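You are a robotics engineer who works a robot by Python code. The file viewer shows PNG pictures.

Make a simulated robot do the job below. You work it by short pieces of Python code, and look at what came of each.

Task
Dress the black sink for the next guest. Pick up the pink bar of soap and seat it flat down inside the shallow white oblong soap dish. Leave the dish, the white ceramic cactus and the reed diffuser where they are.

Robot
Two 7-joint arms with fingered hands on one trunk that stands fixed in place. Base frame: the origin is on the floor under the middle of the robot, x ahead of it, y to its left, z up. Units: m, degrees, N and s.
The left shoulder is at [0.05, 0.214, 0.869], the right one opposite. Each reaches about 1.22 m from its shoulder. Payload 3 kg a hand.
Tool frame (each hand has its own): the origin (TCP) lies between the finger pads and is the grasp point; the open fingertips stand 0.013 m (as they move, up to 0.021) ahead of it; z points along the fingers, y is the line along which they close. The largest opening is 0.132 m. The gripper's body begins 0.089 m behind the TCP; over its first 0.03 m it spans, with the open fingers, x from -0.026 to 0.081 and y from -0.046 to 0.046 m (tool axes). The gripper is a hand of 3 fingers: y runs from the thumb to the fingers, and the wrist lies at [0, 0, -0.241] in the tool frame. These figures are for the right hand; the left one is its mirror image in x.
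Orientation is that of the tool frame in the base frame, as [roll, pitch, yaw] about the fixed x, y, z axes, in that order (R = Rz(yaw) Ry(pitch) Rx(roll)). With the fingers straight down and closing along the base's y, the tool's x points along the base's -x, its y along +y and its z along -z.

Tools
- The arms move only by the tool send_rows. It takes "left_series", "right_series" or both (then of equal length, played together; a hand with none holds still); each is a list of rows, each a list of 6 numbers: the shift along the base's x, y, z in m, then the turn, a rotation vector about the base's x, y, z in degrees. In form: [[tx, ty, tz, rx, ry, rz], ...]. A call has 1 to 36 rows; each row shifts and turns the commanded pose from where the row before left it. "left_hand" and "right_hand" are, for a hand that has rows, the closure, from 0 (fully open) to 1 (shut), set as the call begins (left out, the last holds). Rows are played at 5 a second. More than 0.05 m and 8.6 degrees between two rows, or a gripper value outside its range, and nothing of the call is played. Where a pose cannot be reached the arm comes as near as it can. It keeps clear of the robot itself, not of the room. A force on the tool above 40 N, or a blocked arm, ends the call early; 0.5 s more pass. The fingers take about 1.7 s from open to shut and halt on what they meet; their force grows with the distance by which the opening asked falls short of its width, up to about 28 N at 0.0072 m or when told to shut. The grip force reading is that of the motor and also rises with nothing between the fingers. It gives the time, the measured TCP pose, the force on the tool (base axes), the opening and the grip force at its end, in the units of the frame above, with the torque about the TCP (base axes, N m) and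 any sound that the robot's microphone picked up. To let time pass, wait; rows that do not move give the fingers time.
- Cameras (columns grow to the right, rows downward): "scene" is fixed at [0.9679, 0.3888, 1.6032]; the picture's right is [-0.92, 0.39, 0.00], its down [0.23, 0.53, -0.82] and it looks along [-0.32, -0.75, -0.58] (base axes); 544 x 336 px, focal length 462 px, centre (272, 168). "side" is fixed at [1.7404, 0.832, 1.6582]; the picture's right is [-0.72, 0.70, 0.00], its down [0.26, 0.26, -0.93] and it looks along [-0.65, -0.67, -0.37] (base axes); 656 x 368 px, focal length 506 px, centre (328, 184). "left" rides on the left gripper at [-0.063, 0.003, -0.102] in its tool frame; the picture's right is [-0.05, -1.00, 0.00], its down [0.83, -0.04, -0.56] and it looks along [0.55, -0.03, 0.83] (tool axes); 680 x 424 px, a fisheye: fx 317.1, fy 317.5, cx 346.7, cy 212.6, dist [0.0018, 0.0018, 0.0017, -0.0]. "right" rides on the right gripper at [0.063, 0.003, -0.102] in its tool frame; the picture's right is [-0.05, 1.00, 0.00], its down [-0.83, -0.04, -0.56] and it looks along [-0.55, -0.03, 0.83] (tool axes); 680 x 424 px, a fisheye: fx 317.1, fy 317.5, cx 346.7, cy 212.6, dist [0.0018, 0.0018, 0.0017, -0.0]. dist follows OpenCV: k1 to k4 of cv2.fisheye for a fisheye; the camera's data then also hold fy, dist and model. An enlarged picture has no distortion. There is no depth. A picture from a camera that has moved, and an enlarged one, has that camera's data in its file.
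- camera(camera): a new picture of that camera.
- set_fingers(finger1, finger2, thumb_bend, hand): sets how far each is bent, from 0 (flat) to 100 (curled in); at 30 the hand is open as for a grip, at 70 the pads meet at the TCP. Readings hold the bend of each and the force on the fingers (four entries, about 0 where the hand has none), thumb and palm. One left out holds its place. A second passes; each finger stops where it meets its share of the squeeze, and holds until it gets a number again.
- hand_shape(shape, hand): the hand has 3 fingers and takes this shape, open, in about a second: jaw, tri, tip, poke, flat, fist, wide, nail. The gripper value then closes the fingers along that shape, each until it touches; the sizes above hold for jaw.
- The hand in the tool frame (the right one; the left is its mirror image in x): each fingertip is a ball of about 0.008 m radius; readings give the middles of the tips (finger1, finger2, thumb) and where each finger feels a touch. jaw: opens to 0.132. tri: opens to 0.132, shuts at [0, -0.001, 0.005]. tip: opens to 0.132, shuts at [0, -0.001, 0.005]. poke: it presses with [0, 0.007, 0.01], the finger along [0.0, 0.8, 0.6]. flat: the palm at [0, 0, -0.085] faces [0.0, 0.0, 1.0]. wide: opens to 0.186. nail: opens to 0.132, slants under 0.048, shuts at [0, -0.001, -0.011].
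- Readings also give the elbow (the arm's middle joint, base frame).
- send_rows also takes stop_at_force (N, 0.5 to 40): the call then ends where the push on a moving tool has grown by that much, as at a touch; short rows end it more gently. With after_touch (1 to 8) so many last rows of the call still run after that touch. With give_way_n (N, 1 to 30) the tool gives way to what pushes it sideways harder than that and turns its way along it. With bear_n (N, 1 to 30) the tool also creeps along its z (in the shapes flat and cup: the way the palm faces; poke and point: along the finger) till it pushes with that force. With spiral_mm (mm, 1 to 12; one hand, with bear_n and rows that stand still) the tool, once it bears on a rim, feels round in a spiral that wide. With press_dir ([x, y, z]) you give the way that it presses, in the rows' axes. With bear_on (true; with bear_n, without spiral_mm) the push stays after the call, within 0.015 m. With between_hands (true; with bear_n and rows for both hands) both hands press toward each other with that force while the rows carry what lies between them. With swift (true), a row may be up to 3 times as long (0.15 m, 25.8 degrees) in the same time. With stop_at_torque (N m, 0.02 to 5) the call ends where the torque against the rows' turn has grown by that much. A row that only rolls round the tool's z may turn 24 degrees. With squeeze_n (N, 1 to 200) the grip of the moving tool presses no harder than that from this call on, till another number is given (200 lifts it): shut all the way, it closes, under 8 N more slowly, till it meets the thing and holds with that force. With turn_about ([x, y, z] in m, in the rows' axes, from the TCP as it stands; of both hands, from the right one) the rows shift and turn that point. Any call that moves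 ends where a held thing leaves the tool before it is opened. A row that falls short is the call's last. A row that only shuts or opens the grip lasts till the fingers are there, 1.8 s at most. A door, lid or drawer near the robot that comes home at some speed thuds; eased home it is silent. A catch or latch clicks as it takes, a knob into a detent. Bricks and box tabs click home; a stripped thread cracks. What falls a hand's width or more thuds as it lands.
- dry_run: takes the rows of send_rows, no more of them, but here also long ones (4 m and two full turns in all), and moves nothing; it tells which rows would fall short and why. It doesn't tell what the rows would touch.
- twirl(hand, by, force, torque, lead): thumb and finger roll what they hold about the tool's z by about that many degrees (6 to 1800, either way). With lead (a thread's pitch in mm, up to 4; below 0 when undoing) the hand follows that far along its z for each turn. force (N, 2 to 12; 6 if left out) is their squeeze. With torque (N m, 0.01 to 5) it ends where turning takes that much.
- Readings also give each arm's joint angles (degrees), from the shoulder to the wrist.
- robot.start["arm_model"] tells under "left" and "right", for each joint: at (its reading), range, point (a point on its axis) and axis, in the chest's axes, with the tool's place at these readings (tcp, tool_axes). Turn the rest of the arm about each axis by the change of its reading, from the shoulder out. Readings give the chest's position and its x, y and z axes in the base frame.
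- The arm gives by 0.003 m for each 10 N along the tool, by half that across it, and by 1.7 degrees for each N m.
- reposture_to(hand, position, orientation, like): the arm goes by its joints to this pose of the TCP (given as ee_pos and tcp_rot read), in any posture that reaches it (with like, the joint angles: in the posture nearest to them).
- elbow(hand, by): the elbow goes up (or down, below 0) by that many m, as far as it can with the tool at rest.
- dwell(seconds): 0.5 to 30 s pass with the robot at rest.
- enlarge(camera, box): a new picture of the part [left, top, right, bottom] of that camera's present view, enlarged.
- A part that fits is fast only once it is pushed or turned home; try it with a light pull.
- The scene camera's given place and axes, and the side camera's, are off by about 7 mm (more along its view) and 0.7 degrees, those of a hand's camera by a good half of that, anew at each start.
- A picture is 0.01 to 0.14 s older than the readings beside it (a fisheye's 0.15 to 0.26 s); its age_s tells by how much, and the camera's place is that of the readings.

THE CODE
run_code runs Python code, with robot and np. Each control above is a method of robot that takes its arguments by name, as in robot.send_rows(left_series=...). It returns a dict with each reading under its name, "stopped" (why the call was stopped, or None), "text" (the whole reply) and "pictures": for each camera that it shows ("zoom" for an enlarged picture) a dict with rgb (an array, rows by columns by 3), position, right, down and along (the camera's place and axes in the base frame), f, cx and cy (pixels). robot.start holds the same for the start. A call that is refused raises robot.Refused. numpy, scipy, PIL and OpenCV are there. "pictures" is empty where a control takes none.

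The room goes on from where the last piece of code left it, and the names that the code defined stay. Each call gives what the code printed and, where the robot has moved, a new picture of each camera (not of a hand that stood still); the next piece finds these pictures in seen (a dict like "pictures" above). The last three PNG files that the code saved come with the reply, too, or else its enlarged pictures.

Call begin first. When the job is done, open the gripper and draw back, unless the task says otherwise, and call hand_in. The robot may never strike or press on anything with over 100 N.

Request:
begin()

```text
The code runs in /workdir/runs/start0.
time: 0.0
left_ee_pos: [0.4374, -0.0066, 1.1664]
left_tcp_rot: [179.9, -0.1, 152.9]
left_ft_force: [0.0, -0.8, 0.7]
left_moment: [0.02, 0.01, -0.01]
left_gripper_width: 0.1318
left_grasp_force: 0.1
left_shape: jaw
left_bend: [30.0, 30.0, 30.0]
left_finger forces: [0.1, 0.0, 0.1, 0.1, 0.0, 0.1]
left_fingertips: [[-0.0126, 0.0739, 0.0046], [0.0116, 0.0737, 0.0042], [0.0004, -0.0751, 0.0037]]
left_joint angles: [-32.8, 2.5, 1.9, 18.6, -3.8, 32.6, 94.7]
left_elbow: [0.2223, 0.1229, 1.4854]
right_ee_pos: [0.3521, -0.3998, 1.2096]
right_tcp_rot: [-179.9, -0.1, 152.9]
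right_ft_force: [0.3, 0.3, -0.2]
right_moment: [-0.03, -0.04, 0.0]
right_gripper_width: 0.132
right_grasp_force: 0.2
right_shape: jaw
right_bend: [30.0, 30.0, 30.0]
right_finger forces: [0.0, 0.0, 0.0, 0.0, 0.0, 0.0]
right_fingertips: [[0.0119, 0.0738, 0.0062], [-0.0123, 0.0734, 0.0051], [0.0001, -0.0753, 0.0045]]
right_joint angles: [36.7, -1.6, -2.8, 20.3, 5.7, 34.5, -98.7]
right_elbow: [0.1469, -0.2578, 1.5071]
chest position: [0.0006, 0.0009, 0.9538]
chest axes: [[1.0, 0.0, 0.0], [0.0, 1.0, 0.0], [0.0, 0.0, 1.0]]
at 0 s; pictures: scene, right, left, side
```

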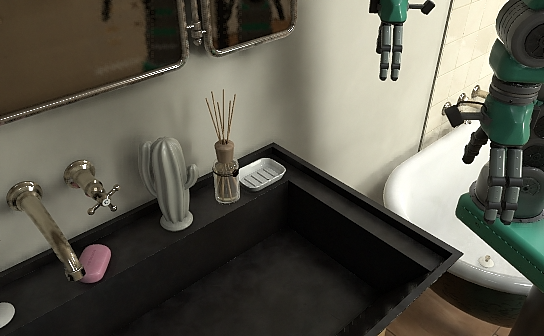

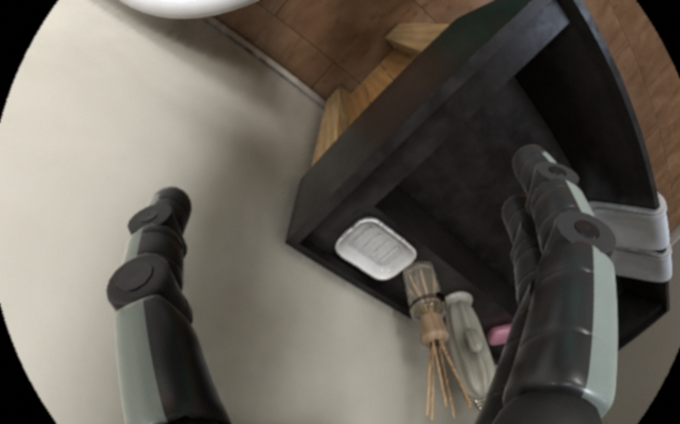

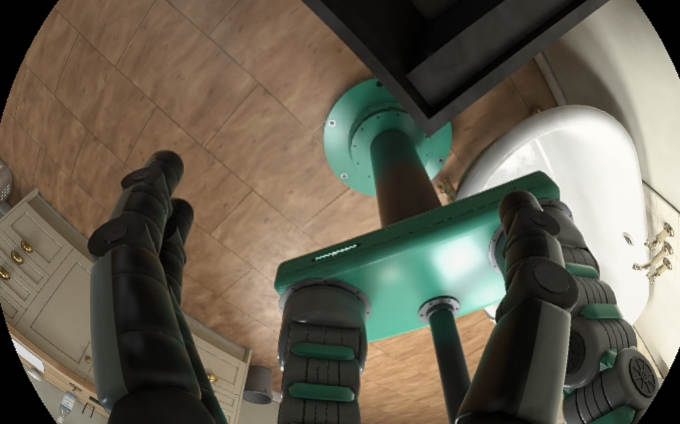

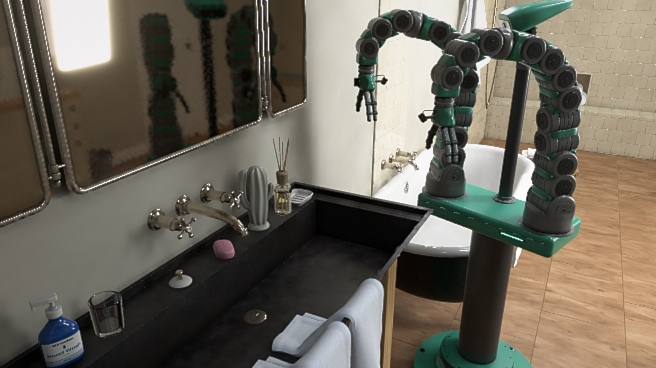

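```python
import numpy as np, cv2
from PIL import Image
print(robot.start.keys())
for k,v in robot.start['pictures'].items():
    print(k,{a:(b if a!='rgb' else b.shape) for a,b in v.items()})
print(robot.start['arm_model'])
z1=robot.enlarge(camera='scene',box=[40,200,160,300])
z2=robot.enlarge(camera='scene',box=[200,130,320,220])
z3=robot.enlarge(camera='side',box=[170,170,320,280])
print(z1['text'])
for z in (z1,z2,z3):
    print({a:(b if a!='rgb' else b.shape) for a,b in z['pictures']['zoom'].items()})
```

```text
dict_keys(['stopped', 'text', 'time', 'left_ee_pos', 'left_tcp_rot', 'left_ft_force', 'left_moment', 'left_gripper_width', 'left_grasp_force', 'left_shape', 'left_bend', 'left_finger forces', 'left_fingertips', 'left_joint angles', 'left_elbow', 'right_ee_pos', 'right_tcp_rot', 'right_ft_force', 'right_moment', 'right_gripper_width', 'right_grasp_force', 'right_shape', 'right_bend', 'right_finger forces', 'right_fingertips', 'right_joint angles', 'right_elbow', 'chest position', 'chest axes', 'pictures', 'arm_model'])
scene {'position': array([0.9679, 0.3888, 1.6032]), 'right': array([-0.919 ,  0.3943,  0.    ]), 'down': array([ 0.2276,  0.5305, -0.8166]), 'along': array([-0.3219, -0.7504, -0.5772]), 'f': 461.6, 'cx': 272.0, 'cy': 168.0, 'age_s': 0.103, 'rgb': (336, 544, 3)}
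right {'position': array([ 0.2972, -0.3688,  1.3112]), 'right': array([5.006e-01, 8.657e-01, 6.000e-04]), 'down': array([ 0.7198, -0.4166,  0.5554]), 'along': array([ 0.481 , -0.2775, -0.8316]), 'f': 317.1, 'cx': 346.7, 'cy': 212.6, 'fy': 317.5, 'dist': array([ 0.0018,  0.0018,  0.0017, -0.    ]), 'model': 'fisheye', 'age_s': 0.245, 'rgb': (424, 680, 3)}
left {'position': array([ 0.4961, -0.0328,  1.2703]), 'right': array([-4.100e-01, -9.121e-01, -4.000e-04]), 'down': array([-0.7588,  0.3407,  0.5551]), 'along': array([-0.5062,  0.2279, -0.8318]), 'f': 317.1, 'cx': 346.7, 'cy': 212.6, 'fy': 317.5, 'dist': array([ 0.0018,  0.0018,  0.0017, -0.    ]), 'model': 'fisheye', 'age_s': 0.231, 'rgb': (424, 680, 3)}
side {'position': array([1.7404, 0.832 , 1.6582]), 'right': array([-0.7177,  0.6963,  0.    ]), 'down': array([ 0.2563,  0.2641, -0.9298]), 'along': array([-0.6475, -0.6673, -0.368 ]), 'f': 505.5, 'cx': 328.0, 'cy': 184.0, 'age_s': 0.06, 'rgb': (368, 656, 3)}
{'left': {'at': [-32.8, 2.54, 1.9, 18.63, -3.79, 32.6, 94.68], 'range': [[-141.0, 141.0], [-24.0, 37.0], [-36.0, 36.0], [-17.0, 37.0], [-164.0, 164.0], [-39.0, 39.0], [-172.0, 172.0]], 'point': [[0.05, 0.2138, -0.085], [0.0585, 0.2083, 0.1511], [0.0767, 0.1995, 0.3013], [0.2241, 0.1242, 0.5313], [0.2879, 0.0847, 0.5416], [0.4363, -0.0072, 0.4549], [0.4363, -0.0072, 0.3949]], 'axis': [[0.0, 0.0, 1.0], [1.6251, 2.5217, 0.0], [-1.6663, 1.0738, 0.2651], [2.1325, 3.3739, -0.2623], [-0.8422, 0.5217, -0.1362], [1.5799, 2.5503, -0.0002], [-0.0002, 0.0002, 1.0]], 'slides': [False, False, False, False, False, False, False], 'tcp': [0.4363, -0.0072, 0.2136], 'tool_axes': [[-0.8903, 0.4554, -0.0003], [0.4554, 0.8903, -0.0001], [0.0002, -0.0002, -1.0]]}, 'right': {'at': [36.69, -1.56, -2.78, 20.3, 5.69, 34.48, -98.73], 'range':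 [[-141.0, 141.0], [-24.0, 37.0], [-36.0, 36.0], [-17.0, 37.0], [-164.0, 164.0], [-39.0, 39.0], [-172.0, 172.0]], 'point': [[0.05, -0.2137, -0.085], [0.045, -0.21, 0.1514], [0.0373, -0.1997, 0.3023], [0.1489, -0.2537, 0.5531], [0.2086, -0.2968, 0.5707], [0.3523, -0.4005, 0.4963], [0.3523, -0.4006, 0.4363]], 'axis': [[0.0, 0.0, -1.0], [1.7924, 2.4057, 0.0], [1.5984, -1.1909, 0.1634], [2.404, 3.1736, -0.3861], [0.7887, -0.5692, 0.2323], [1.7556, 2.4327, -0.0003], [0.0, -0.0001, -1.0]], 'slides': [False, False, False, False, False, False, False], 'tcp': [0.3523, -0.4006, 0.2549], 'tool_axes': [[-0.8903, 0.4553, 0.0], [0.4553, 0.8903, -0.0001], [0.0, -0.0001, -1.0]]}}
3.36 times; it has an f, cx and cy of its own
{'position': array([0.9679, 0.3888, 1.6032]), 'right': array([-0.919 ,  0.3943,  0.    ]), 'down': array([ 0.2276,  0.5305, -0.8166]), 'along': array([-0.3219, -0.7504, -0.5772]), 'f': 1550.9, 'cx': 849.9, 'cy': -107.5, 'age_s': 0.103, 'rgb': (336, 544, 3)}
{'position': array([0.9679, 0.3888, 1.6032]), 'right': array([-0.919 ,  0.3943,  0.    ]), 'down': array([ 0.2276,  0.5305, -0.8166]), 'along': array([-0.3219, -0.7504, -0.5772]), 'f': 1723.2, 'cx': 316.8, 'cy': 141.9, 'age_s': 0.103, 'rgb': (336, 544, 3)}
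{'position': array([1.7404, 0.832 , 1.6582]), 'right': array([-0.7177,  0.6963,  0.    ]), 'down': array([ 0.2563,  0.2641, -0.9298]), 'along': array([-0.6475, -0.6673, -0.368 ]), 'f': 1691.2, 'cx': 605.7, 'cy': 46.8, 'age_s': 0.06, 'rgb': (368, 656, 3)}
at 0 s; pictures: 002_zoom.png, 003_zoom.png, 004_zoom.png
```

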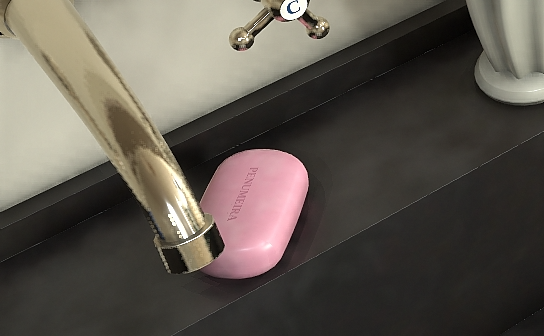

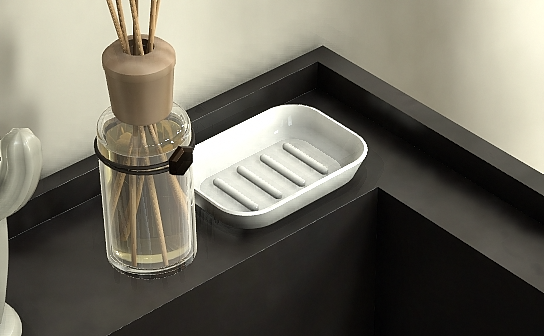

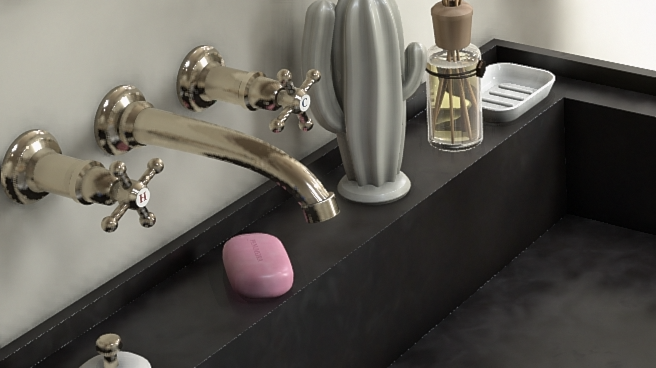

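```python
from scipy.spatial.transform import Rotation as Rot
np.set_printoptions(precision=4,suppress=True)
def ray(p,u,v):
    if p.get('model')=='fisheye':
        K=np.array([[p['f'],0,p['cx']],[0,p['fy'],p['cy']],[0,0,1.]])
        xd=(u-p['cx'])/p['f']; yd=(v-p['cy'])/p['fy']; td=np.hypot(xd,yd); k=p['dist']; t=td
        for _ in range(10):
            t=td/(1+k[0]*t**2+k[1]*t**4+k[2]*t**6+k[3]*t**8)
        s=np.sin(t)/max(td,1e-9)
        d=p['right']*xd*s+p['down']*yd*s+p['along']*np.cos(t)
    else:
        d=p['right']*(u-p['cx'])/p['f']+p['down']*(v-p['cy'])/p['f']+p['along']
    return np.array(p['position']),d/np.linalg.norm(d)
def proj(p,X):
    d=np.array(X)-p['position']; x,y,z=d@p['right'],d@p['down'],d@p['along']
    if p.get('model')=='fisheye':
        r=np.hypot(x,y); t=np.arctan2(r,z); k=p['dist']
        td=t*(1+k[0]*t**2+k[1]*t**4+k[2]*t**6+k[3]*t**8)
        return np.array([p['cx']+p['f']*td*x/r,p['cy']+p['fy']*td*y/r])
    return np.array([p['cx']+p['f']*x/z,p['cy']+p['f']*y/z])
def tri(*obs):
    A=np.zeros((3,3));b=np.zeros(3);rs=[]
    for p,u,v in obs:
        o,d=ray(p,u,v);M=np.eye(3)-np.outer(d,d);A+=M;b+=M@o;rs.append((o,M))
    X=np.linalg.solve(A,b)
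    return X,np.array([np.linalg.norm(M@(X-o)) for o,M in rs])
def onz(p,u,v,z):
    o,d=ray(p,u,v);return o+d*(z-o[2])/d[2]
P0=robot.start['pictures']
Z1,Z2,Z3=[z['pictures']['zoom'] for z in (z1,z2,z3)]
print('soap',tri((Z1,254,208),(Z3,258,260)))
print('spout tip',tri((Z1,190,256),(Z3,322,210)))
print('C',tri((Z1,293,8),(Z3,303,101)))
print('corner top',tri((Z2,323,46),(Z3,494,40),(P0['right'],287,242)))
print('basin corner',tri((Z2,379,187),(Z3,564,97)))
print('dish',tri((Z2,278,160),(Z3,510,85),(P0['right'],375,249)))
print('cap',tri((Z2,139,48),(Z3,451,5)))
print('cactus base',tri((P0['scene'],177,222),(Z3,374,185)))
print('front corner',tri((P0['scene'],463,253),(P0['side'],433,209),(P0['left'],428,137)))
z4=robot.enlarge(camera='right',box=[300,180,460,320])
z5=robot.enlarge(camera='scene',box=[0,130,180,300])
z6=robot.enlarge(camera='side',box=[100,100,400,300])
```

```text
soap (array([ 1.0387, -0.3326,  0.9296]), array([0.0014, 0.0014]))
spout tip (array([ 1.0584, -0.1972,  1.0366]), array([0.0006, 0.0006]))
C (array([ 0.9888, -0.3204,  1.0728]), array([0.0003, 0.0003]))
corner top (array([ 0.528 , -0.6126,  0.9193]), array([0.005 , 0.0038, 0.0027]))
basin corner (array([ 0.5636, -0.4478,  0.9099]), array([0., 0.]))
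dish (array([ 0.6106, -0.4937,  0.9198]), array([0.0078, 0.007 , 0.0028]))
cap (array([ 0.7251, -0.4416,  1.063 ]), array([0.0006, 0.0006]))
cactus base (array([ 0.8603, -0.3997,  0.9173]), array([0.0028, 0.0028]))
front corner (array([ 0.3461, -0.0711,  0.9219]), array([0.0026, 0.0029, 0.004 ]))
at 0 s; pictures: 005_zoom.png, 006_zoom.png, 007_zoom.png
```

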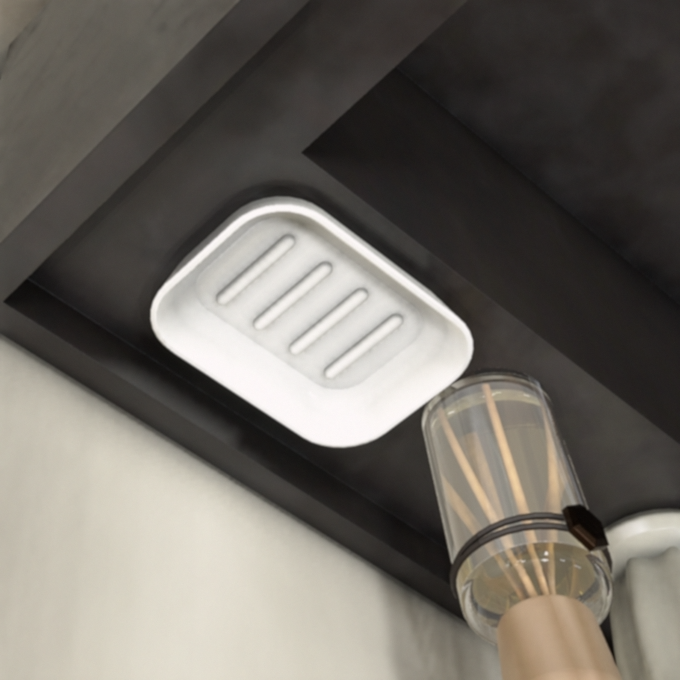

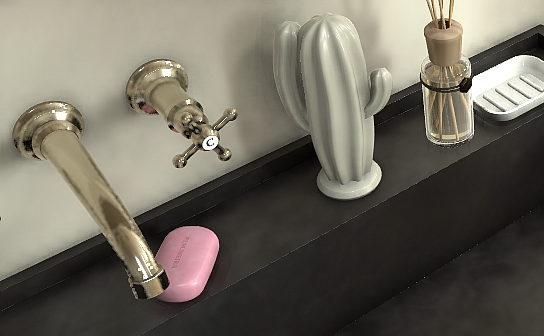

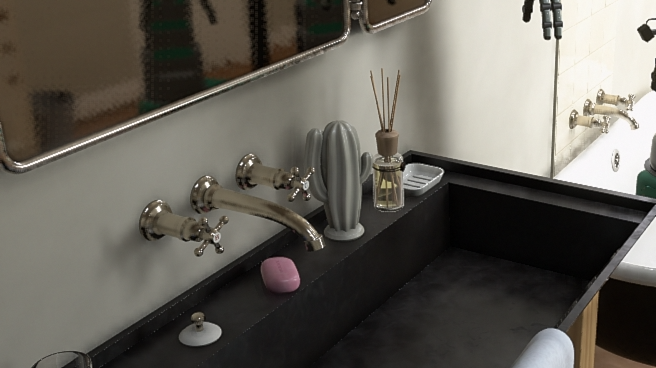

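```python
O=np.array([0.528,-0.6126,0.]); ang=np.radians(18.5)
A=np.array([np.cos(ang),np.sin(ang),0]); N=np.array([-np.sin(ang),np.cos(ang),0]); UP=np.array([0,0,1.])
def B(s,t,z): return O+s*A+t*N+z*UP
def S(X): d=np.array(X)-O; return np.array([d@A,d@N,d[2]])
last=robot.start
def pose(h='right',r=None):
    r=r or last
    return np.array(r[h+'_ee_pos']),Rot.from_euler('xyz',r[h+'_tcp_rot'],degrees=True)
def rows_to(p,R,h='right',step=0.03,astep=6,start=None):
    p0,R0=start or pose(h)
    dp=np.array(p)-p0; rv=np.degrees((R*R0.inv()).as_rotvec())
    n=max(1,int(np.ceil(max(np.linalg.norm(dp)/step,np.linalg.norm(rv)/astep))))
    return [list(map(float,np.r_[dp/n,rv/n]))]*n
def show(r,h='right'):
    p,R=pose(h,r)
    print('t',r['time'],'stop',r['stopped'],'pos',p,'S',S(p),'rot',r[h+'_tcp_rot'],'F',r[h+'_ft_force'],'w',r[h+'_gripper_width'],'gf',r[h+'_grasp_force'],'\n  J',r[h+'_joint angles'],'elbow',S(r[h+'_elbow']))
def go(p,R,h='right',step=0.03,astep=6,**kw):
    global last
    rows=rows_to(p,R,h,step,astep)
    for i in range(0,len(rows),36):
        last=robot.send_rows(**{h+'_series':rows[i:i+36]},**kw)
        if last['stopped']: break
    show(last,h); return last
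def ori(head,tilt):
    # head: heading of the fingers in the sink frame (deg from A toward N); tilt below horizontal; camera beneath/behind (right hand)
    hd=np.cos(np.radians(head))*A+np.sin(np.radians(head))*N
    z=hd*np.cos(np.radians(tilt))-UP*np.sin(np.radians(tilt))
    x=-hd*np.sin(np.radians(tilt))-UP*np.cos(np.radians(tilt))
    return Rot.from_matrix(np.c_[x,np.cross(z,x),z])
for nm,pp in dict(a=(Z1,270,158),b=(Z1,238,262)).items(): print(nm,S(onz(*pp,0.93)))
for nm,pp in dict(a=(Z3,250,238),b=(Z3,270,282)).items(): print(nm,S(onz(*pp,0.93)))
for pp in [(Z1,176,335),(Z1,543,136),(Z2,379,187),(Z2,112,335),(Z3,170,367),(Z3,564,97)]: print('edge',S(onz(*pp,0.908)))
print(robot.dry_run(right_series=rows_to(B(0.02,0.17,1.05),ori(-15,90)))['text'])
r=go(B(0.02,0.17,1.05),ori(-15,90))
print(r['text']); print(r['pictures'].keys())
```

```text
a [0.5485 0.0734 0.93  ]
b [0.5977 0.1389 0.93  ]
a [0.5428 0.0694 0.93  ]
b [0.5991 0.1358 0.93  ]
edge [0.641  0.1444 0.908 ]
edge [0.4044 0.1463 0.908 ]
edge [0.0842 0.1432 0.908 ]
edge [0.307  0.1444 0.908 ]
edge [0.7181 0.1246 0.908 ]
edge [0.082  0.1428 0.908 ]
every row is in reach
right fingertips at the last pose, as now bent (base frame): [[0.477, -0.373, 1.045], [0.501, -0.372, 1.045], [0.498, -0.521, 1.045]]
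t 2.1 stop None pos [ 0.4923 -0.4469  1.0467] S [0.0187 0.1685 1.0467] rot [179.7, -0.5, -176.7] F [-0.4, -1.0, -0.3] w 0.132 gf 0.0 
  J [27.6, 5.4, 0.0, 21.4, 0.0, 26.2, -120.9] elbow [-0.1375  0.3351  1.4357]
time: 2.1
left_ee_pos: [0.4374, -0.0067, 1.1665]
left_tcp_rot: [179.9, -0.1, 152.9]
left_ft_force: [-0.3, 0.3, 0.3]
left_moment: [0.0, 0.04, -0.02]
left_gripper_width: 0.1318
left_grasp_force: 0.0
left_shape: jaw
left_bend: [30.0, 30.0, 30.0]
left_finger forces: [0.1, 0.0, 0.0, 0.0, 0.0, 0.1]
left_fingertips: [[-0.0126, 0.0739, 0.0046], [0.0116, 0.0737, 0.0042], [0.0004, -0.0751, 0.0037]]
left_joint angles: [-32.8, 2.5, 1.9, 18.6, -3.8, 32.6, 94.7]
left_elbow: [0.2223, 0.1229, 1.4854]
right_ee_pos: [0.4923, -0.4469, 1.0467]
right_tcp_rot: [179.7, -0.5, -176.7]
right_ft_force: [-0.4, -1.0, -0.3]
right_moment: [-0.01, -0.04, 0.01]
right_gripper_width: 0.132
right_grasp_force: 0.0
right_shape: jaw
right_bend: [30.0, 30.0, 30.0]
right_finger forces: [0.0, 0.0, 0.0, 0.1, 0.0, 0.0]
right_fingertips: [[0.0119, 0.0738, 0.0062], [-0.0123, 0.0734, 0.0051], [0.0001, -0.0753, 0.0045]]
right_joint angles: [27.6, 5.4, 0.0, 21.4, 0.0, 26.2, -120.9]
right_elbow: [0.2913, -0.3384, 1.4357]
right joints allow a turn about the tool's z of: [320.0, -70.0]
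chest position: [0.0006, 0.0009, 0.9538]
chest axes: [[1.0, 0.0, 0.0], [0.0, 1.0, 0.0], [0.0, 0.0, 1.0]]
dict_keys([])
at 2 s; pictures: scene, right, side
```

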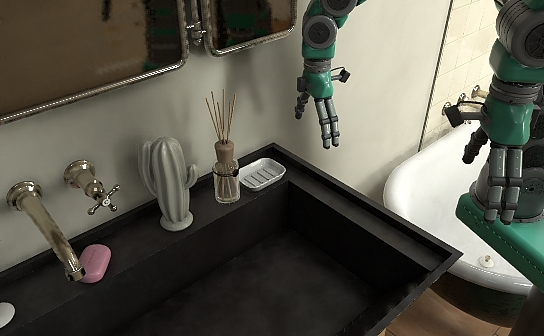

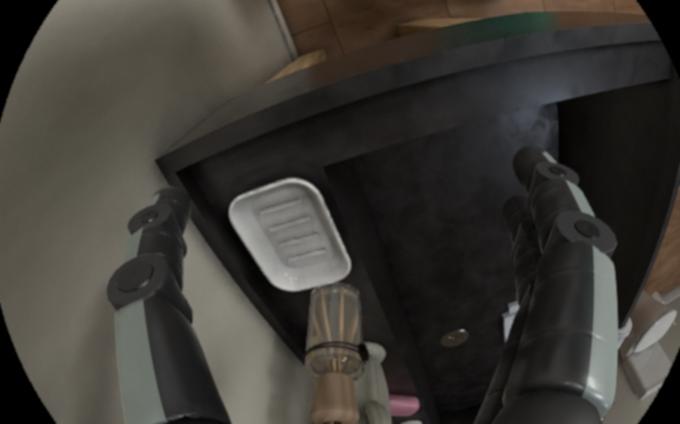

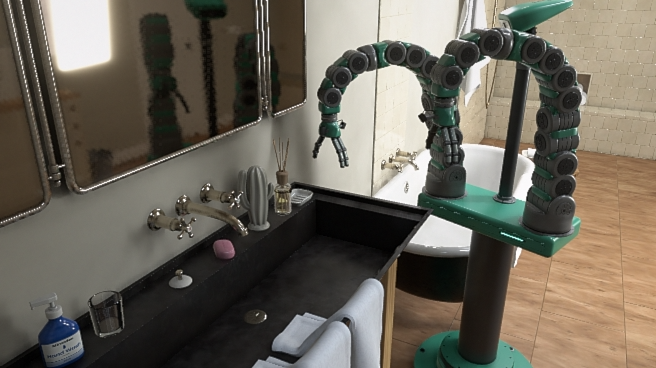

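```python
def cam(c): return robot.camera(camera=c)['pictures'][c]
def zoom(c,box): return robot.enlarge(camera=c,box=[int(b) for b in box])['pictures']['zoom']
def zoom_at(c,X,half,p=None):
    p=p or cam(c); u,v=proj(p,X); H,W=p['rgb'].shape[:2]
    return zoom(c,[max(0,u-half),max(0,v-half),min(W,u+half),min(H,v+half)])
def save(p,name): Image.fromarray(p['rgb'] if isinstance(p,dict) else p).save(name)
last=robot.dwell(seconds=0.5); show(last)
D1f=cam('right'); D1=zoom_at('right',B(0.116,0.086,0.92),85,D1f); save(D1,'d1.png')
go(B(0.10,0.19,1.03),ori(-75,90)); last=robot.dwell(seconds=0.7); show(last)
D2f=cam('right'); D2=zoom_at('right',B(0.116,0.086,0.92),95,D2f); save(D2,'d2.png')
D3=zoom('scene',[228,145,300,201]); save(D3,'d3.png')
```

```text
t 2.6 stop None pos [ 0.4913 -0.4465  1.0482] S [0.0179 0.1692 1.0482] rot [179.9, 0.0, -176.8] F [0.5, -0.1, -0.1] w 0.132 gf 0.0 
  J [27.7, 5.3, 0.1, 21.5, 0.0, 26.0, -121.0] elbow [-0.1417  0.3333  1.4337]
t 5.0 stop None pos [ 0.5638 -0.4005  1.0315] S [0.1013 0.1898 1.0315] rot [180.0, -0.1, 123.7] F [-0.2, 0.0, 0.2] w 0.132 gf 0.1 
  J [31.4, 7.5, -9.2, 19.0, 17.2, 27.0, -60.6] elbow [-0.0644  0.3558  1.4089]
t 5.7 stop None pos [ 0.5636 -0.4007  1.0315] S [0.101  0.1897 1.0315] rot [179.9, -0.1, 123.7] F [0.0, -0.3, -0.5] w 0.132 gf 0.0 
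  J [31.4, 7.5, -9.1, 19.0, 17.2, 26.9, -60.8] elbow [-0.0612  0.3581  1.4091]
at 6 s; pictures: scene, right, side, d1.png, d2.png, d3.png
```

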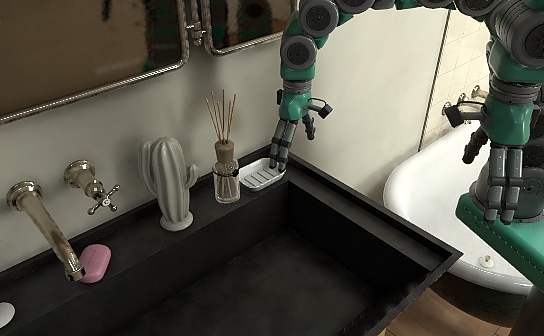

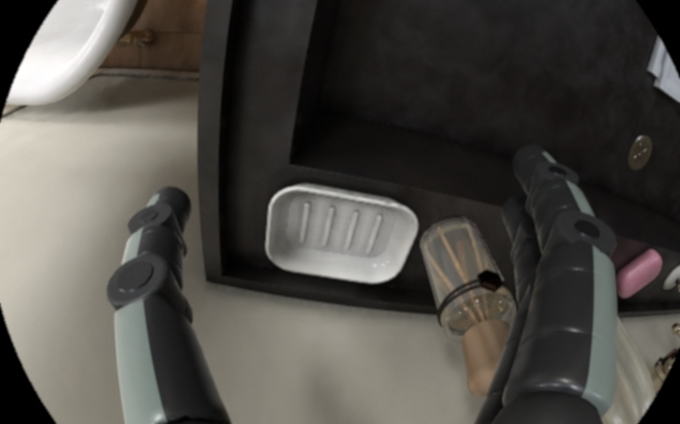

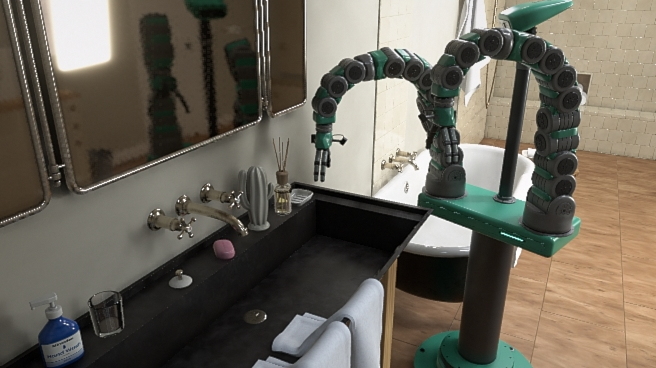

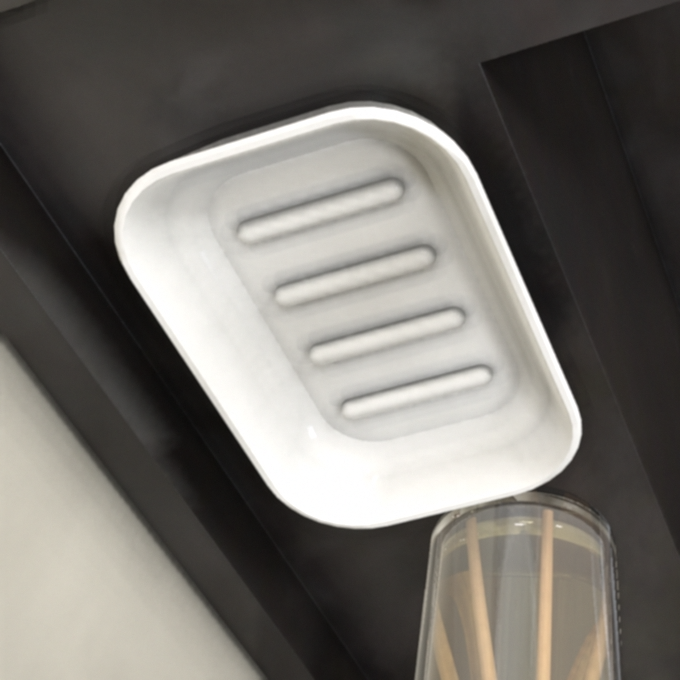

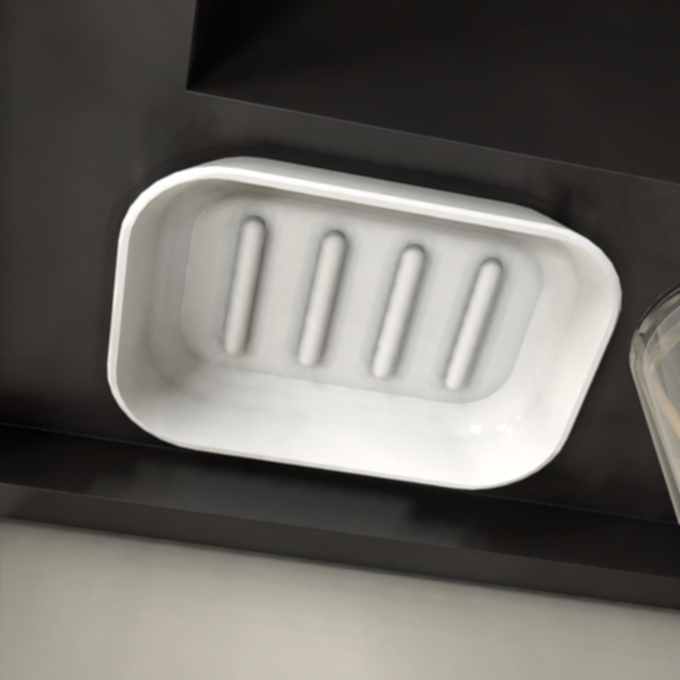

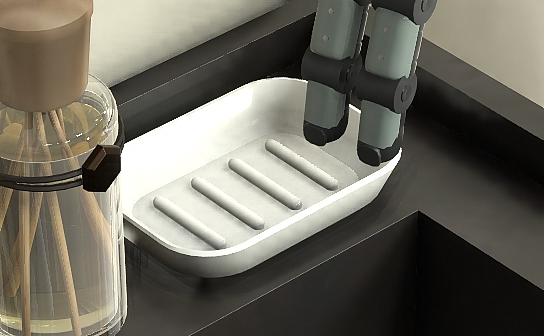

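```python
Z4=z4['pictures']['zoom']
pts={'r1b':[(245,232),(235,345),(224,298),(271,144)],'r1f':[(395,190),(254,226),(289,242),(333,183)],
'r4b':[(350,409),(454,381),(332,372),(159,201)],'r4f':[(484,375),(491,267),(396,321),(220,241)],'corner':[(482,63),(187,90),(302,152),(419,211)]}
for k,v in pts.items():
    X,e=tri(*[(p,*uv) for p,uv in zip((D1,D2,Z4),v)]); print(k,S(X),e,' scene px err',proj(D3,X)-v[3])
rim1=[(115,228),(128,188),(165,163),(260,132),(360,102),(420,115),(468,158),(525,285),(581,425),(572,462),(535,490),(440,514),(360,528),(300,516),(270,488),(195,378),(125,265)]
rim2=[(108,370),(113,300),(121,225),(150,185),(205,165),(380,191),(560,225),(605,252),(621,295),(592,375),(560,448),(525,478),(475,489),(330,469),(190,448),(140,428)]
rim4=[(150,315),(165,283),(205,245),(245,208),(280,198),(320,208),(385,260),(450,311),(472,345),(462,372),(420,405),(375,437),(335,447),(295,436),(230,390),(165,343)]
from scipy.optimize import least_squares
def sd(q,c,th,L,W,r):
    d=q-c; x=d[...,0]*np.cos(th)+d[...,1]*np.sin(th); y=-d[...,0]*np.sin(th)+d[...,1]*np.cos(th)
    a=np.abs(x)-L/2+r; b=np.abs(y)-W/2+r
    return np.hypot(np.maximum(a,0),np.maximum(b,0))+np.minimum(np.maximum(a,b),0)-r
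def res(x):
    out=[]
    for p,rim in ((D1,rim1),(D2,rim2),(Z4,rim4)):
        q=np.array([S(onz(p,u,v,x[6]))[:2] for u,v in rim]); out+=list(sd(q,x[:2],*x[2:6]))
    return np.array(out)
f=least_squares(res,[0.116,0.086,0,0.12,0.08,0.02,0.93]); print(f.x,np.degrees(f.x[2]),np.std(f.fun))
```

```text
r1b [0.0886 0.0629 0.9041] [0.0009 0.0001 0.001 ]  scene px err [14.994  -4.6129]
r1f [0.0879 0.1039 0.9058] [0.0001 0.     0.0001]  scene px err [17.3382 -6.0857]
r4b [0.1515 0.0641 0.9052] [0.0006 0.0002 0.0008]  scene px err [17.1775 -5.4582]
r4f [0.1511 0.104  0.9055] [0.0003 0.0003 0.0005]  scene px err [17.8305 -3.8211]
corner [0.0659 0.1346 0.8977] [0.0003 0.0004 0.0002]  scene px err [17.8015 -7.1903]
[ 0.1194  0.0837 -0.007   0.1264  0.0916  0.0251  0.9208] -0.4021920037288219 0.0008112182579440953
at 6 s; pictures: none, as the robot has not moved
```

```python
DISH=np.array([0.1195,0.0837]); 
go(B(0.14,0.29,1.03),ori(-75,90))
print(robot.dry_run(right_series=rows_to(B(0.47,0.26,1.0),ori(-55,72)))['text'])
go(B(0.47,0.26,1.0),ori(-55,72)); last=robot.dwell(seconds=0.7); show(last)
S1f=cam('right'); S1=zoom_at('right',B(0.565,0.10,0.915),70,S1f); save(S1,'s1.png')
```

```text
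t 6.9 stop None pos [ 0.5706 -0.2934  1.0298] S [0.1417 0.2892 1.0298] rot [-180.0, 0.1, 123.8] F [0.6, 0.0, -0.2] w 0.132 gf 0.0 
  J [24.5, 6.0, -13.4, 20.1, 25.7, 26.8, -54.0] elbow [-0.0425  0.4356  1.4071]
right hand would fall short: row 12 (row 12: the arm can't take that pose from this posture; short by 0.008 m and 1.0 degrees; no clear posture reaches the last pose from here; it does with the tool turned by [11.0, -9.0, 5.0] degrees about the base axes)
right fingertips at the last pose, as now bent (base frame): [[0.926, -0.151, 0.991], [0.944, -0.164, 0.999], [0.846, -0.277, 0.996]]
t 11.1 stop None pos [ 0.8821 -0.2187  1.001 ] S [0.4608 0.2612 1.001 ] rot [179.9, 17.5, 142.9] F [0.1, -0.7, 0.1] w 0.132 gf 0.0 
  J [-3.2, 26.0, -0.9, -5.4, -12.0, 36.7, -53.1] elbow [0.1822 0.4029 1.2016]
t 11.8 stop None pos [ 0.882  -0.2187  1.001 ] S [0.4607 0.2612 1.001 ] rot [179.9, 17.5, 142.9] F [0.4, 0.5, 0.6] w 0.132 gf 0.1 
  J [-3.3, 26.0, -0.9, -5.4, -12.0, 36.7, -53.2] elbow [0.1822 0.4029 1.2016]
at 12 s; pictures: scene, right, side, s1.png
```

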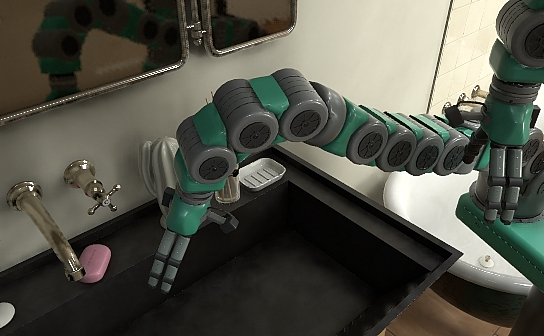

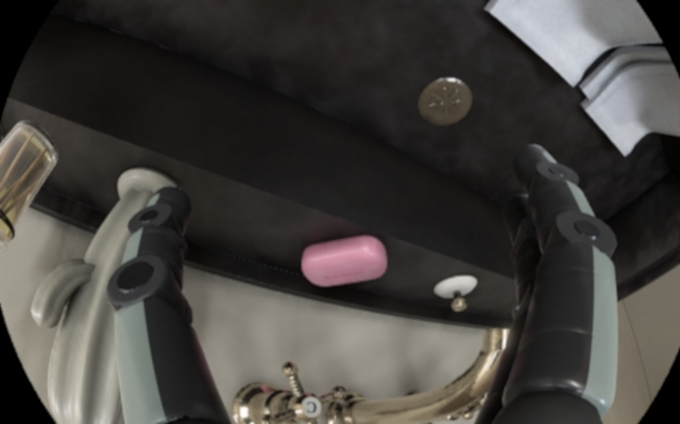

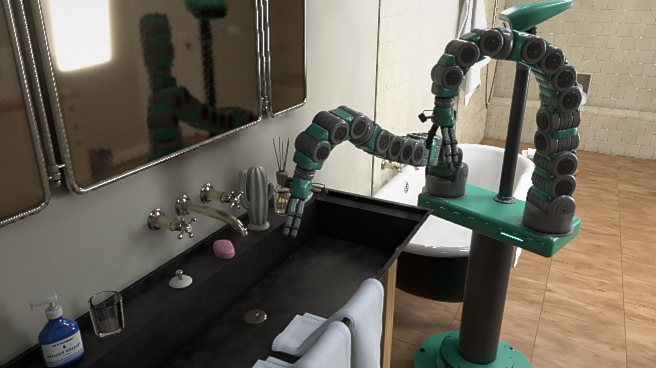

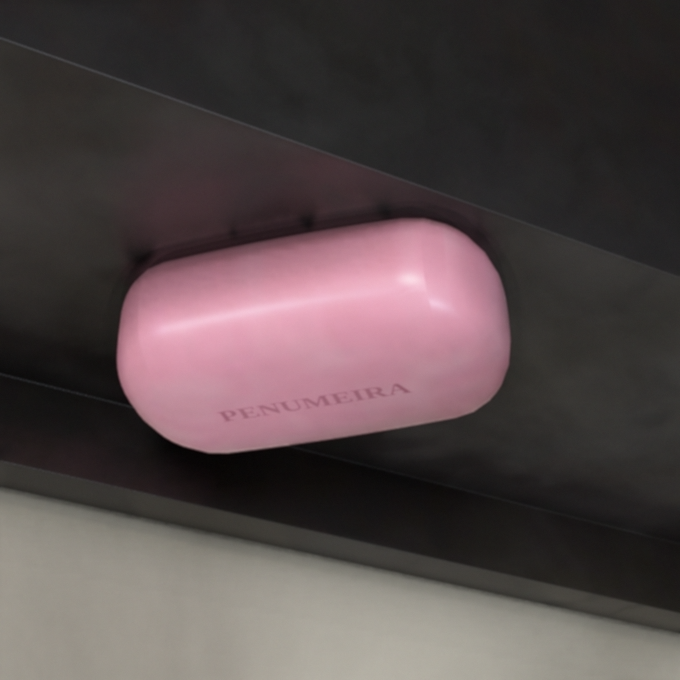

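```python
rw=rows_to(B(0.53,0.25,0.99),ori(-60,50)); print(robot.dry_run(right_series=rw)['text'])
for hd,tl in [(-38,45),(-38,55),(-38,60)]:
    print(hd,tl,robot.dry_run(right_series=rows_to(B(0.565,0.09,0.915),ori(hd,tl)))['text'])
go(B(0.50,0.26,0.99),ori(-62,52)); last=robot.dwell(seconds=0.7); show(last)
S2f=cam('right'); S2=zoom_at('right',B(0.565,0.09,0.915),70,S2f); save(S2,'s2.png')
S3=zoom('scene',[50,230,140,290]); save(S3,'s3.png')
```

```text
every row is in reach
right fingertips at the last pose, as now bent (base frame): [[0.995, -0.147, 0.978], [1.009, -0.159, 0.994], [0.902, -0.264, 0.987]]
-38 45 every row is in reach
right fingertips at the last pose, as now bent (base frame): [[1.055, -0.276, 0.903], [1.071, -0.282, 0.92], [1.012, -0.419, 0.912]]
-38 55 right hand would fall short: row 2, 4, 5, 6, 7, 8 (row 2: the arm can't take that pose from this posture; short by 0.019 m and 2.0 degrees; no clear posture reaches the last pose from here; it does with the tool turned by [5.0, -13.0, 6.0] degrees about the base axes)
right fingertips at the last pose, as now bent (base frame): [[1.053, -0.275, 0.904], [1.072, -0.282, 0.918], [1.012, -0.419, 0.912]]
-38 60 right hand would fall short: row 1, 2, 3, 4, 5, 6, 7, 8 (row 1: joint 6 at its end (1 is at the shoulder); short by 0.019 m and 2.0 degrees; no clear posture reaches the last pose from here; it does with the tool turned by [5.0, -13.0, 5.0] degrees about the base axes)
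right fingertips at the last pose, as now bent (base frame): [[1.052, -0.275, 0.905], [1.072, -0.282, 0.917], [1.011, -0.419, 0.911]]
t 13.7 stop None pos [ 0.9192 -0.2075  0.9899] S [0.4995 0.26   0.9899] rot [-179.9, 38.2, 136.5] F [-0.1, -0.4, 0.2] w 0.132 gf 0.1 
  J [-3.8, 21.4, -5.2, 5.3, -28.0, 24.6, -29.4] elbow [0.1701 0.4639 1.2321]
t 14.4 stop None pos [ 0.9192 -0.2075  0.9898] S [0.4995 0.26   0.9898] rot [179.9, 38.0, 136.5] F [0.3, -0.7, 0.6] w 0.132 gf 0.0 
  J [-3.8, 21.4, -5.2, 5.3, -28.0, 24.6, -29.5] elbow [0.1701 0.4639 1.2321]
at 14 s; pictures: scene, right, side, s2.png, s3.png
```

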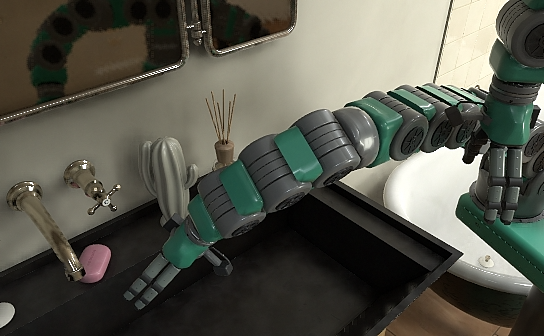

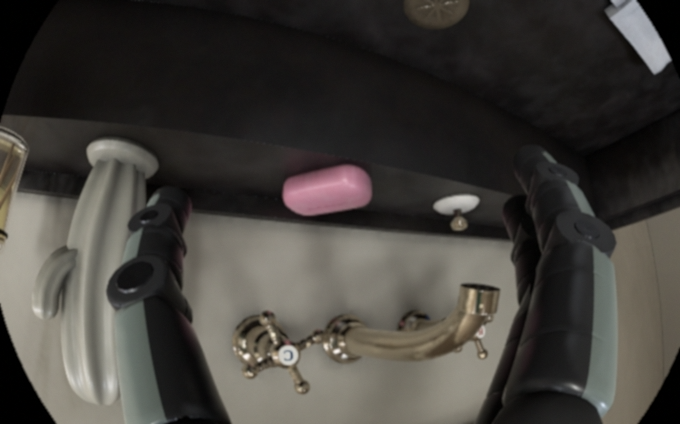

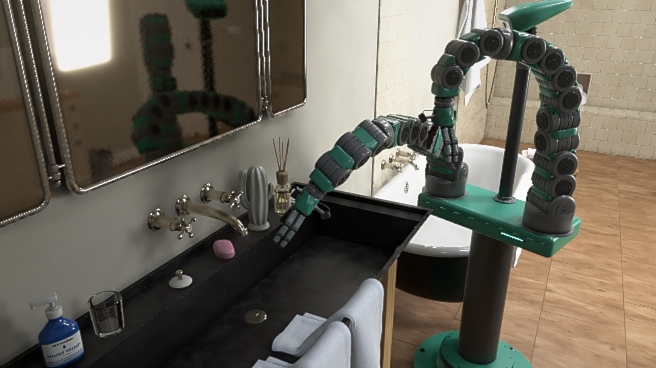

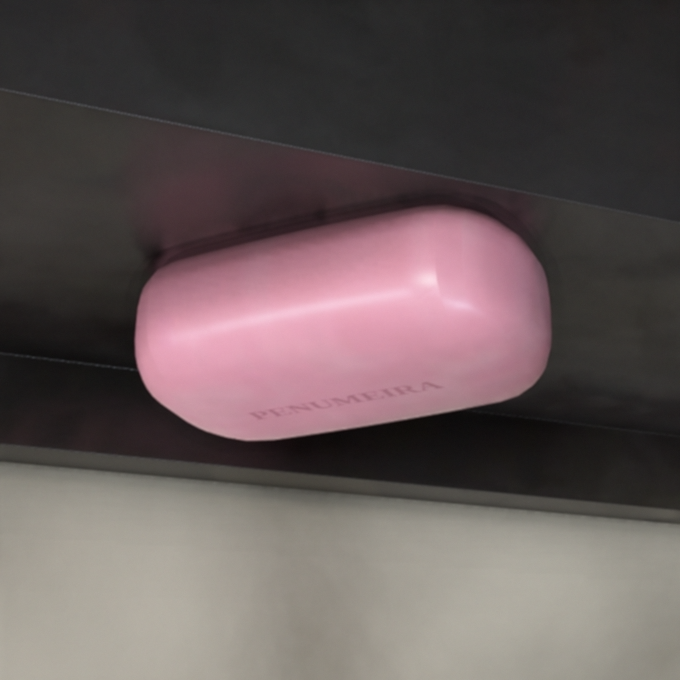

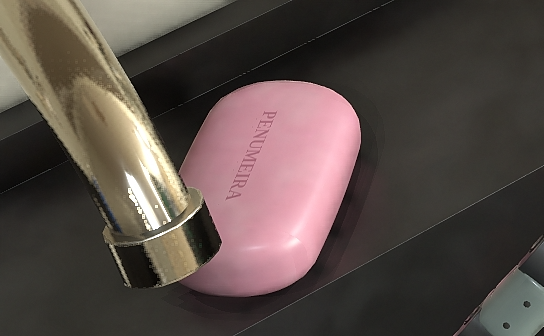

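```python
def pinkmask(p):
    im=p['rgb'].astype(int); m=((im[...,0]-im[...,1]>28)&(im[...,2]-im[...,1]>5)&(im[...,0]>105)).astype(np.uint8)
    m=cv2.morphologyEx(m,cv2.MORPH_OPEN,np.ones((3,3)))
    n,l,st,_=cv2.connectedComponentsWithStats(m); k=1+np.argmax(st[1:,4]); return (l==k).astype(np.uint8)
def planes(p,skip=None,n=48):
    m=pinkmask(p); ys,xs=np.nonzero(m); P=np.c_[xs,ys].astype(float); out=[]
    for a in np.linspace(0,2*np.pi,n,endpoint=False):
        if skip and skip(np.degrees(a)): continue
        d=np.array([np.cos(a),np.sin(a)]); q=P[np.argmax(P@d)]+0.5*d; t=np.array([-d[1],d[0]])
        o,r1=ray(p,*(q-20*t)); _,r2=ray(p,*(q+20*t)); nn=np.cross(r1,r2); nn/=np.linalg.norm(nn)
        if nn@ray(p,*(q+20*d))[1]<0: nn=-nn
        out.append((o,nn))
    return out
def supp(n,Rm,L,W,H,r,e):
    q=Rm.T@n
    return abs(q[0])*(L/2-r)+abs(q[1])*(W/2-r)+abs(q[2])*(H/2-e)+(r-e)*np.hypot(q[0],q[1])+e
PL=[planes(S1),planes(S2),planes(S3,lambda a:120<a<200),planes(Z3)]
def res(x):
    c=B(*x[:3]); Rm=Rot.from_euler('z',x[3]+18.5,degrees=True).as_matrix(); out=[]
    offs=[np.zeros(3),np.zeros(3),x[9:12],x[12:15]]
    for pl,of in zip(PL,offs):
        out+=[n@(c-o-of)+supp(n,Rm,*x[4:9]) for o,n in pl]
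    out+=list(0.05*x[9:15]); out.append(1.0*(x[2]-x[6]/2-0.898))
    return np.array(out)
f=least_squares(res,[0.565,0.09,0.913,52,0.085,0.055,0.03,0.02,0.01]+[0]*6,x_scale=[1,1,1,1000]+[1]*11); print(f.x,np.std(f.fun)); SO=f.x.copy()
print('P',S(tri((S1,222,416),(S2,253,416))[0]),'A',S(tri((S1,408,389),(S2,438,385))[0]))
print('C',[S(v) if i==0 else v for i,v in enumerate(tri((S1f,311,407),(S2f,288,355)))])
print('cross low',S(tri((S1f,289,369),(S2f,267,319))[0]))
print('cactus base',S(onz(S1f,148,187,0.905)),S(onz(S2f,122,160,0.905)))
print('spout tip',S(tri((S2f,480,288),(S3,170,255))[0]))
for uv in [(0,38),(679,275)]: print('edge',S(onz(S1,*uv,0.898)))
for uv in [(0,375),(679,545)]: print('back foot',S(onz(S1,*uv,0.898)))
for uv in [(0,354),(679,436)]: print('back foot',S(onz(S2,*uv,0.898)))
```

```text
[ 0.5632  0.0897  0.9124 52.9854  0.0887  0.0487  0.0307  0.0171  0.0112
 -0.0087  0.0166  0.0176  0.0569  0.082   0.0458] 0.001561813543216263
P [0.5516 0.068  0.9258] A [0.582  0.0995 0.9254]
C [array([0.5173, 0.1148, 1.0641]), array([0.0006, 0.0006])]
cross low [0.5025 0.1062 1.0351]
cactus base [0.3544 0.0938 0.905 ] [0.3605 0.0862 0.905 ]
spout tip [0.6298 0.2092 1.0201]
edge [0.4686 0.1335 0.898 ]
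edge [0.6373 0.1352 0.898 ]
back foot [0.5171 0.0106 0.898 ]
back foot [0.7491 0.0123 0.898 ]
back foot [0.5042 0.0155 0.898 ]
back foot [0.7022 0.018  0.898 ]
at 14 s; pictures: none, as the robot has not moved
```

```python
ims=[]
for p in (S1,S2,S3,Z3):
    im=p['rgb'].copy(); cs,_=cv2.findContours(pinkmask(p),cv2.RETR_EXTERNAL,cv2.CHAIN_APPROX_NONE); cv2.drawContours(im,cs,-1,(0,255,0),1)
    can=np.zeros((400,680,3),np.uint8); c=im[140:540] if im.shape[0]>500 else im; can[:c.shape[0],:c.shape[1]]=c; ims.append(can)
save(np.vstack([np.hstack(ims[:2]),np.hstack(ims[2:])]),'m.png')
print(f.fun*1000)
```

```text
[ 0.4129  0.109  -0.202  -0.5559 -1.0328 -1.3893 -1.7307 -1.8771 -2.1735
 -2.6381 -2.8076 -1.2944 -0.9096 -1.116  -0.9225 -0.7876 -0.9067 -1.0571
 -0.9883 -0.4923 -0.2115  0.0615  0.2746  0.3899  0.5501  0.5086  0.4169
  0.1461 -0.1731 -0.4609 -0.5569 -0.9078 -1.0362 -1.0916 -1.1572  1.226
  1.4926  1.2676  1.3074  1.2203  1.1205  0.9831  0.6959  0.2059 -0.2479
  0.0333  0.4547  0.4283  0.2977  0.1677  0.029  -0.2209 -0.405  -0.4727
 -0.4144 -0.3469 -0.1839 -0.2523 -0.4424  0.8187  1.0966  0.9117  1.1172
  0.752   1.0712  1.4277  1.3059  1.1553  0.9979  0.7911  0.4882  0.0767
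 -0.2767 -0.5143 -0.8853 -1.334  -1.7147 -1.9992 -2.3425 -2.4865 -2.4867
 -2.2933 -2.2142 -0.1445 -0.1503 -0.1562 -0.2629 -0.4541 -0.6854 -1.1392
 -1.1578 -0.6822 -0.3216  0.0408  0.2186  0.105  -1.8662 -2.2961 -2.5839
  0.6837  1.119   1.1247  1.1333  1.0028  0.8409  0.5174 -0.0033 -0.6433
 -0.6029  0.1273  0.6768  0.6643  0.676  -2.1594 -0.9188 -0.5039 -0.503
 -0.4831 -0.4432 -0.3106 -0.262   0.1101  1.0966  1.5391  1.7723  1.7484
  1.4236  1.1365  0.6375  0.2191 -0.4003 -1.23   -1.7566 -1.7542  1.4783
  1.2662  0.9302  0.2573 -0.3828 -1.0175 -1.616  -1.9306 -2.5012 -3.071
 -3.4929 -2.2009  0.1294  1.3627  2.9058  4.689   6.4013  6.5748  5.036
  2.7859  0.6981  1.0455  0.2433 -0.691  -1.0743 -1.4664 -1.6339 -1.7819
 -1.8679 -1.6978 -1.2609 -1.0865 -0.6175 -0.1388  0.2461  1.65    2.7373
  2.9748  2.8766  2.381   1.858   1.2439  0.8358 -0.2557 -0.0158  1.9502
  2.2804  1.5187 -0.4355  0.8315  0.8808  2.8445  4.0989  2.2885 -0.9062]
at 14 s; pictures: m.png
```

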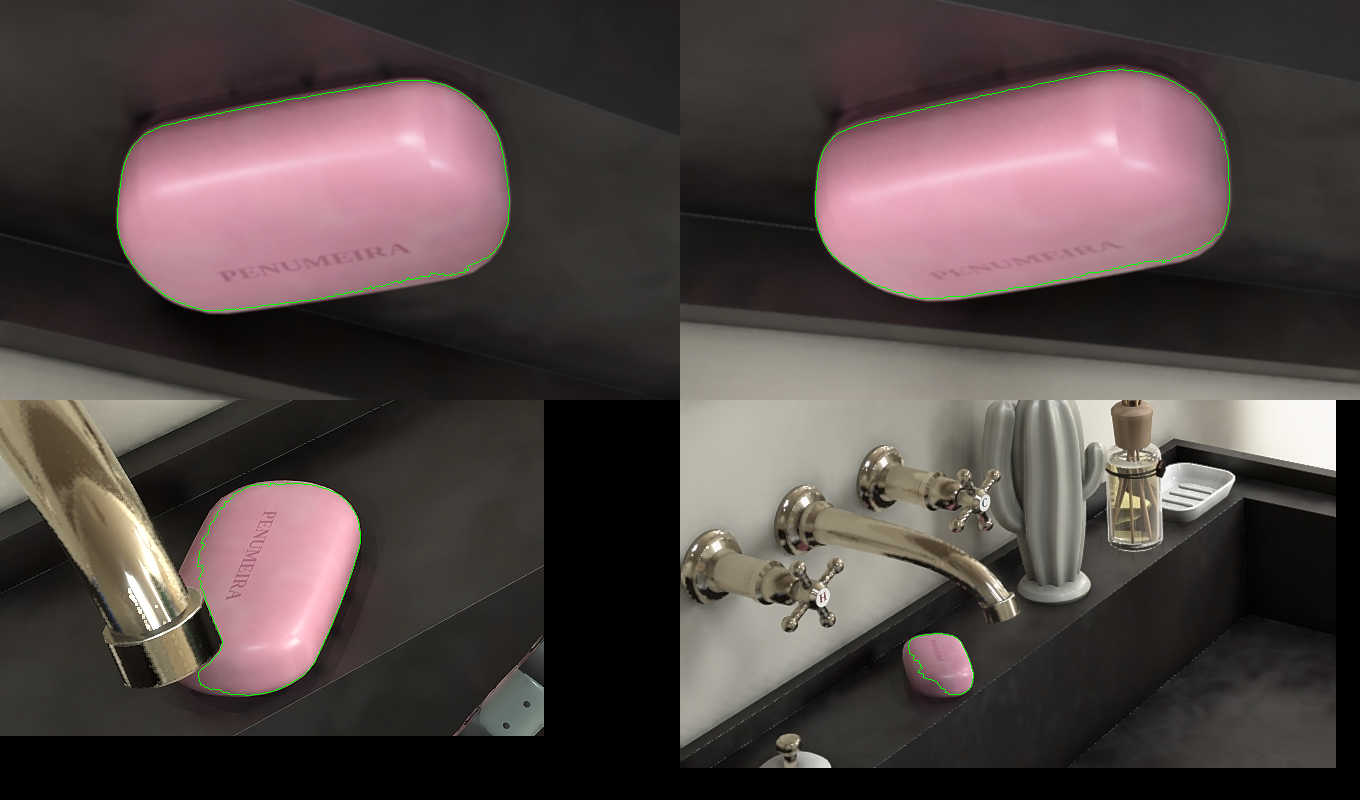

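```python
def pinkmask(p):
    im=p['rgb'].astype(int); m=((im[...,0]-im[...,1]>16)&(im[...,2]-im[...,1]>-2)&(im[...,0]>78)).astype(np.uint8)
    m=cv2.morphologyEx(m,cv2.MORPH_OPEN,np.ones((5,5)))
    n,l,st,_=cv2.connectedComponentsWithStats(m); k=1+np.argmax(st[1:,4]); return (l==k).astype(np.uint8)
def maskview(ps,name='m.png'):
    ims=[]
    for p in ps:
        im=p['rgb'].copy(); cs,_=cv2.findContours(pinkmask(p),cv2.RETR_EXTERNAL,cv2.CHAIN_APPROX_NONE); cv2.drawContours(im,cs,-1,(0,255,0),1)
        can=np.zeros((400,680,3),np.uint8); c=im[140:540] if im.shape[0]>500 else im; can[:c.shape[0],:c.shape[1]]=c[:400,:680]; ims.append(can)
    save(np.vstack([np.hstack(ims[:2]),np.hstack(ims[2:])]),name)
maskview((S1,S2,S3,Z3))
PL=[planes(S1),planes(S2),planes(S3,lambda a:110<a<205),planes(Z3)]
f=least_squares(res,[0.565,0.09,0.913,52,0.085,0.055,0.03,0.02,0.01]+[0]*6,x_scale=[1,1,1,1000]+[1]*11); print(f.x,np.std(f.fun)); SO=f.x.copy()
for sh in ('tip','tri','nail','jaw'):
    r=robot.hand_shape(shape=sh,hand='right'); print(sh,r['right_fingertips'],r['right_bend'],r['right_gripper_width'])
last=r
```

```text
[ 0.5645  0.0878  0.9117 52.1497  0.09    0.0551  0.0298  0.0218  0.0103
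 -0.0088  0.0179  0.0189  0.0445  0.0626  0.0341] 0.001167184662198283
tip [[0.0119, 0.0738, 0.0062], [-0.0123, 0.0734, 0.0051], [0.0001, -0.0753, 0.0045]] [30.0, 30.0, 30.0] 0.132
tri [[0.0119, 0.0738, 0.0062], [-0.0123, 0.0734, 0.0051], [0.0001, -0.0753, 0.0045]] [30.0, 30.0, 30.0] 0.132
nail [[0.0119, 0.0738, 0.0062], [-0.0123, 0.0734, 0.0051], [0.0001, -0.0753, 0.0045]] [30.0, 30.0, 30.0] 0.132
jaw [[0.0119, 0.0738, 0.0062], [-0.0123, 0.0734, 0.0051], [0.0001, -0.0753, 0.0045]] [30.0, 30.0, 30.0] 0.132
at 18 s; pictures: scene, side, m.png
```

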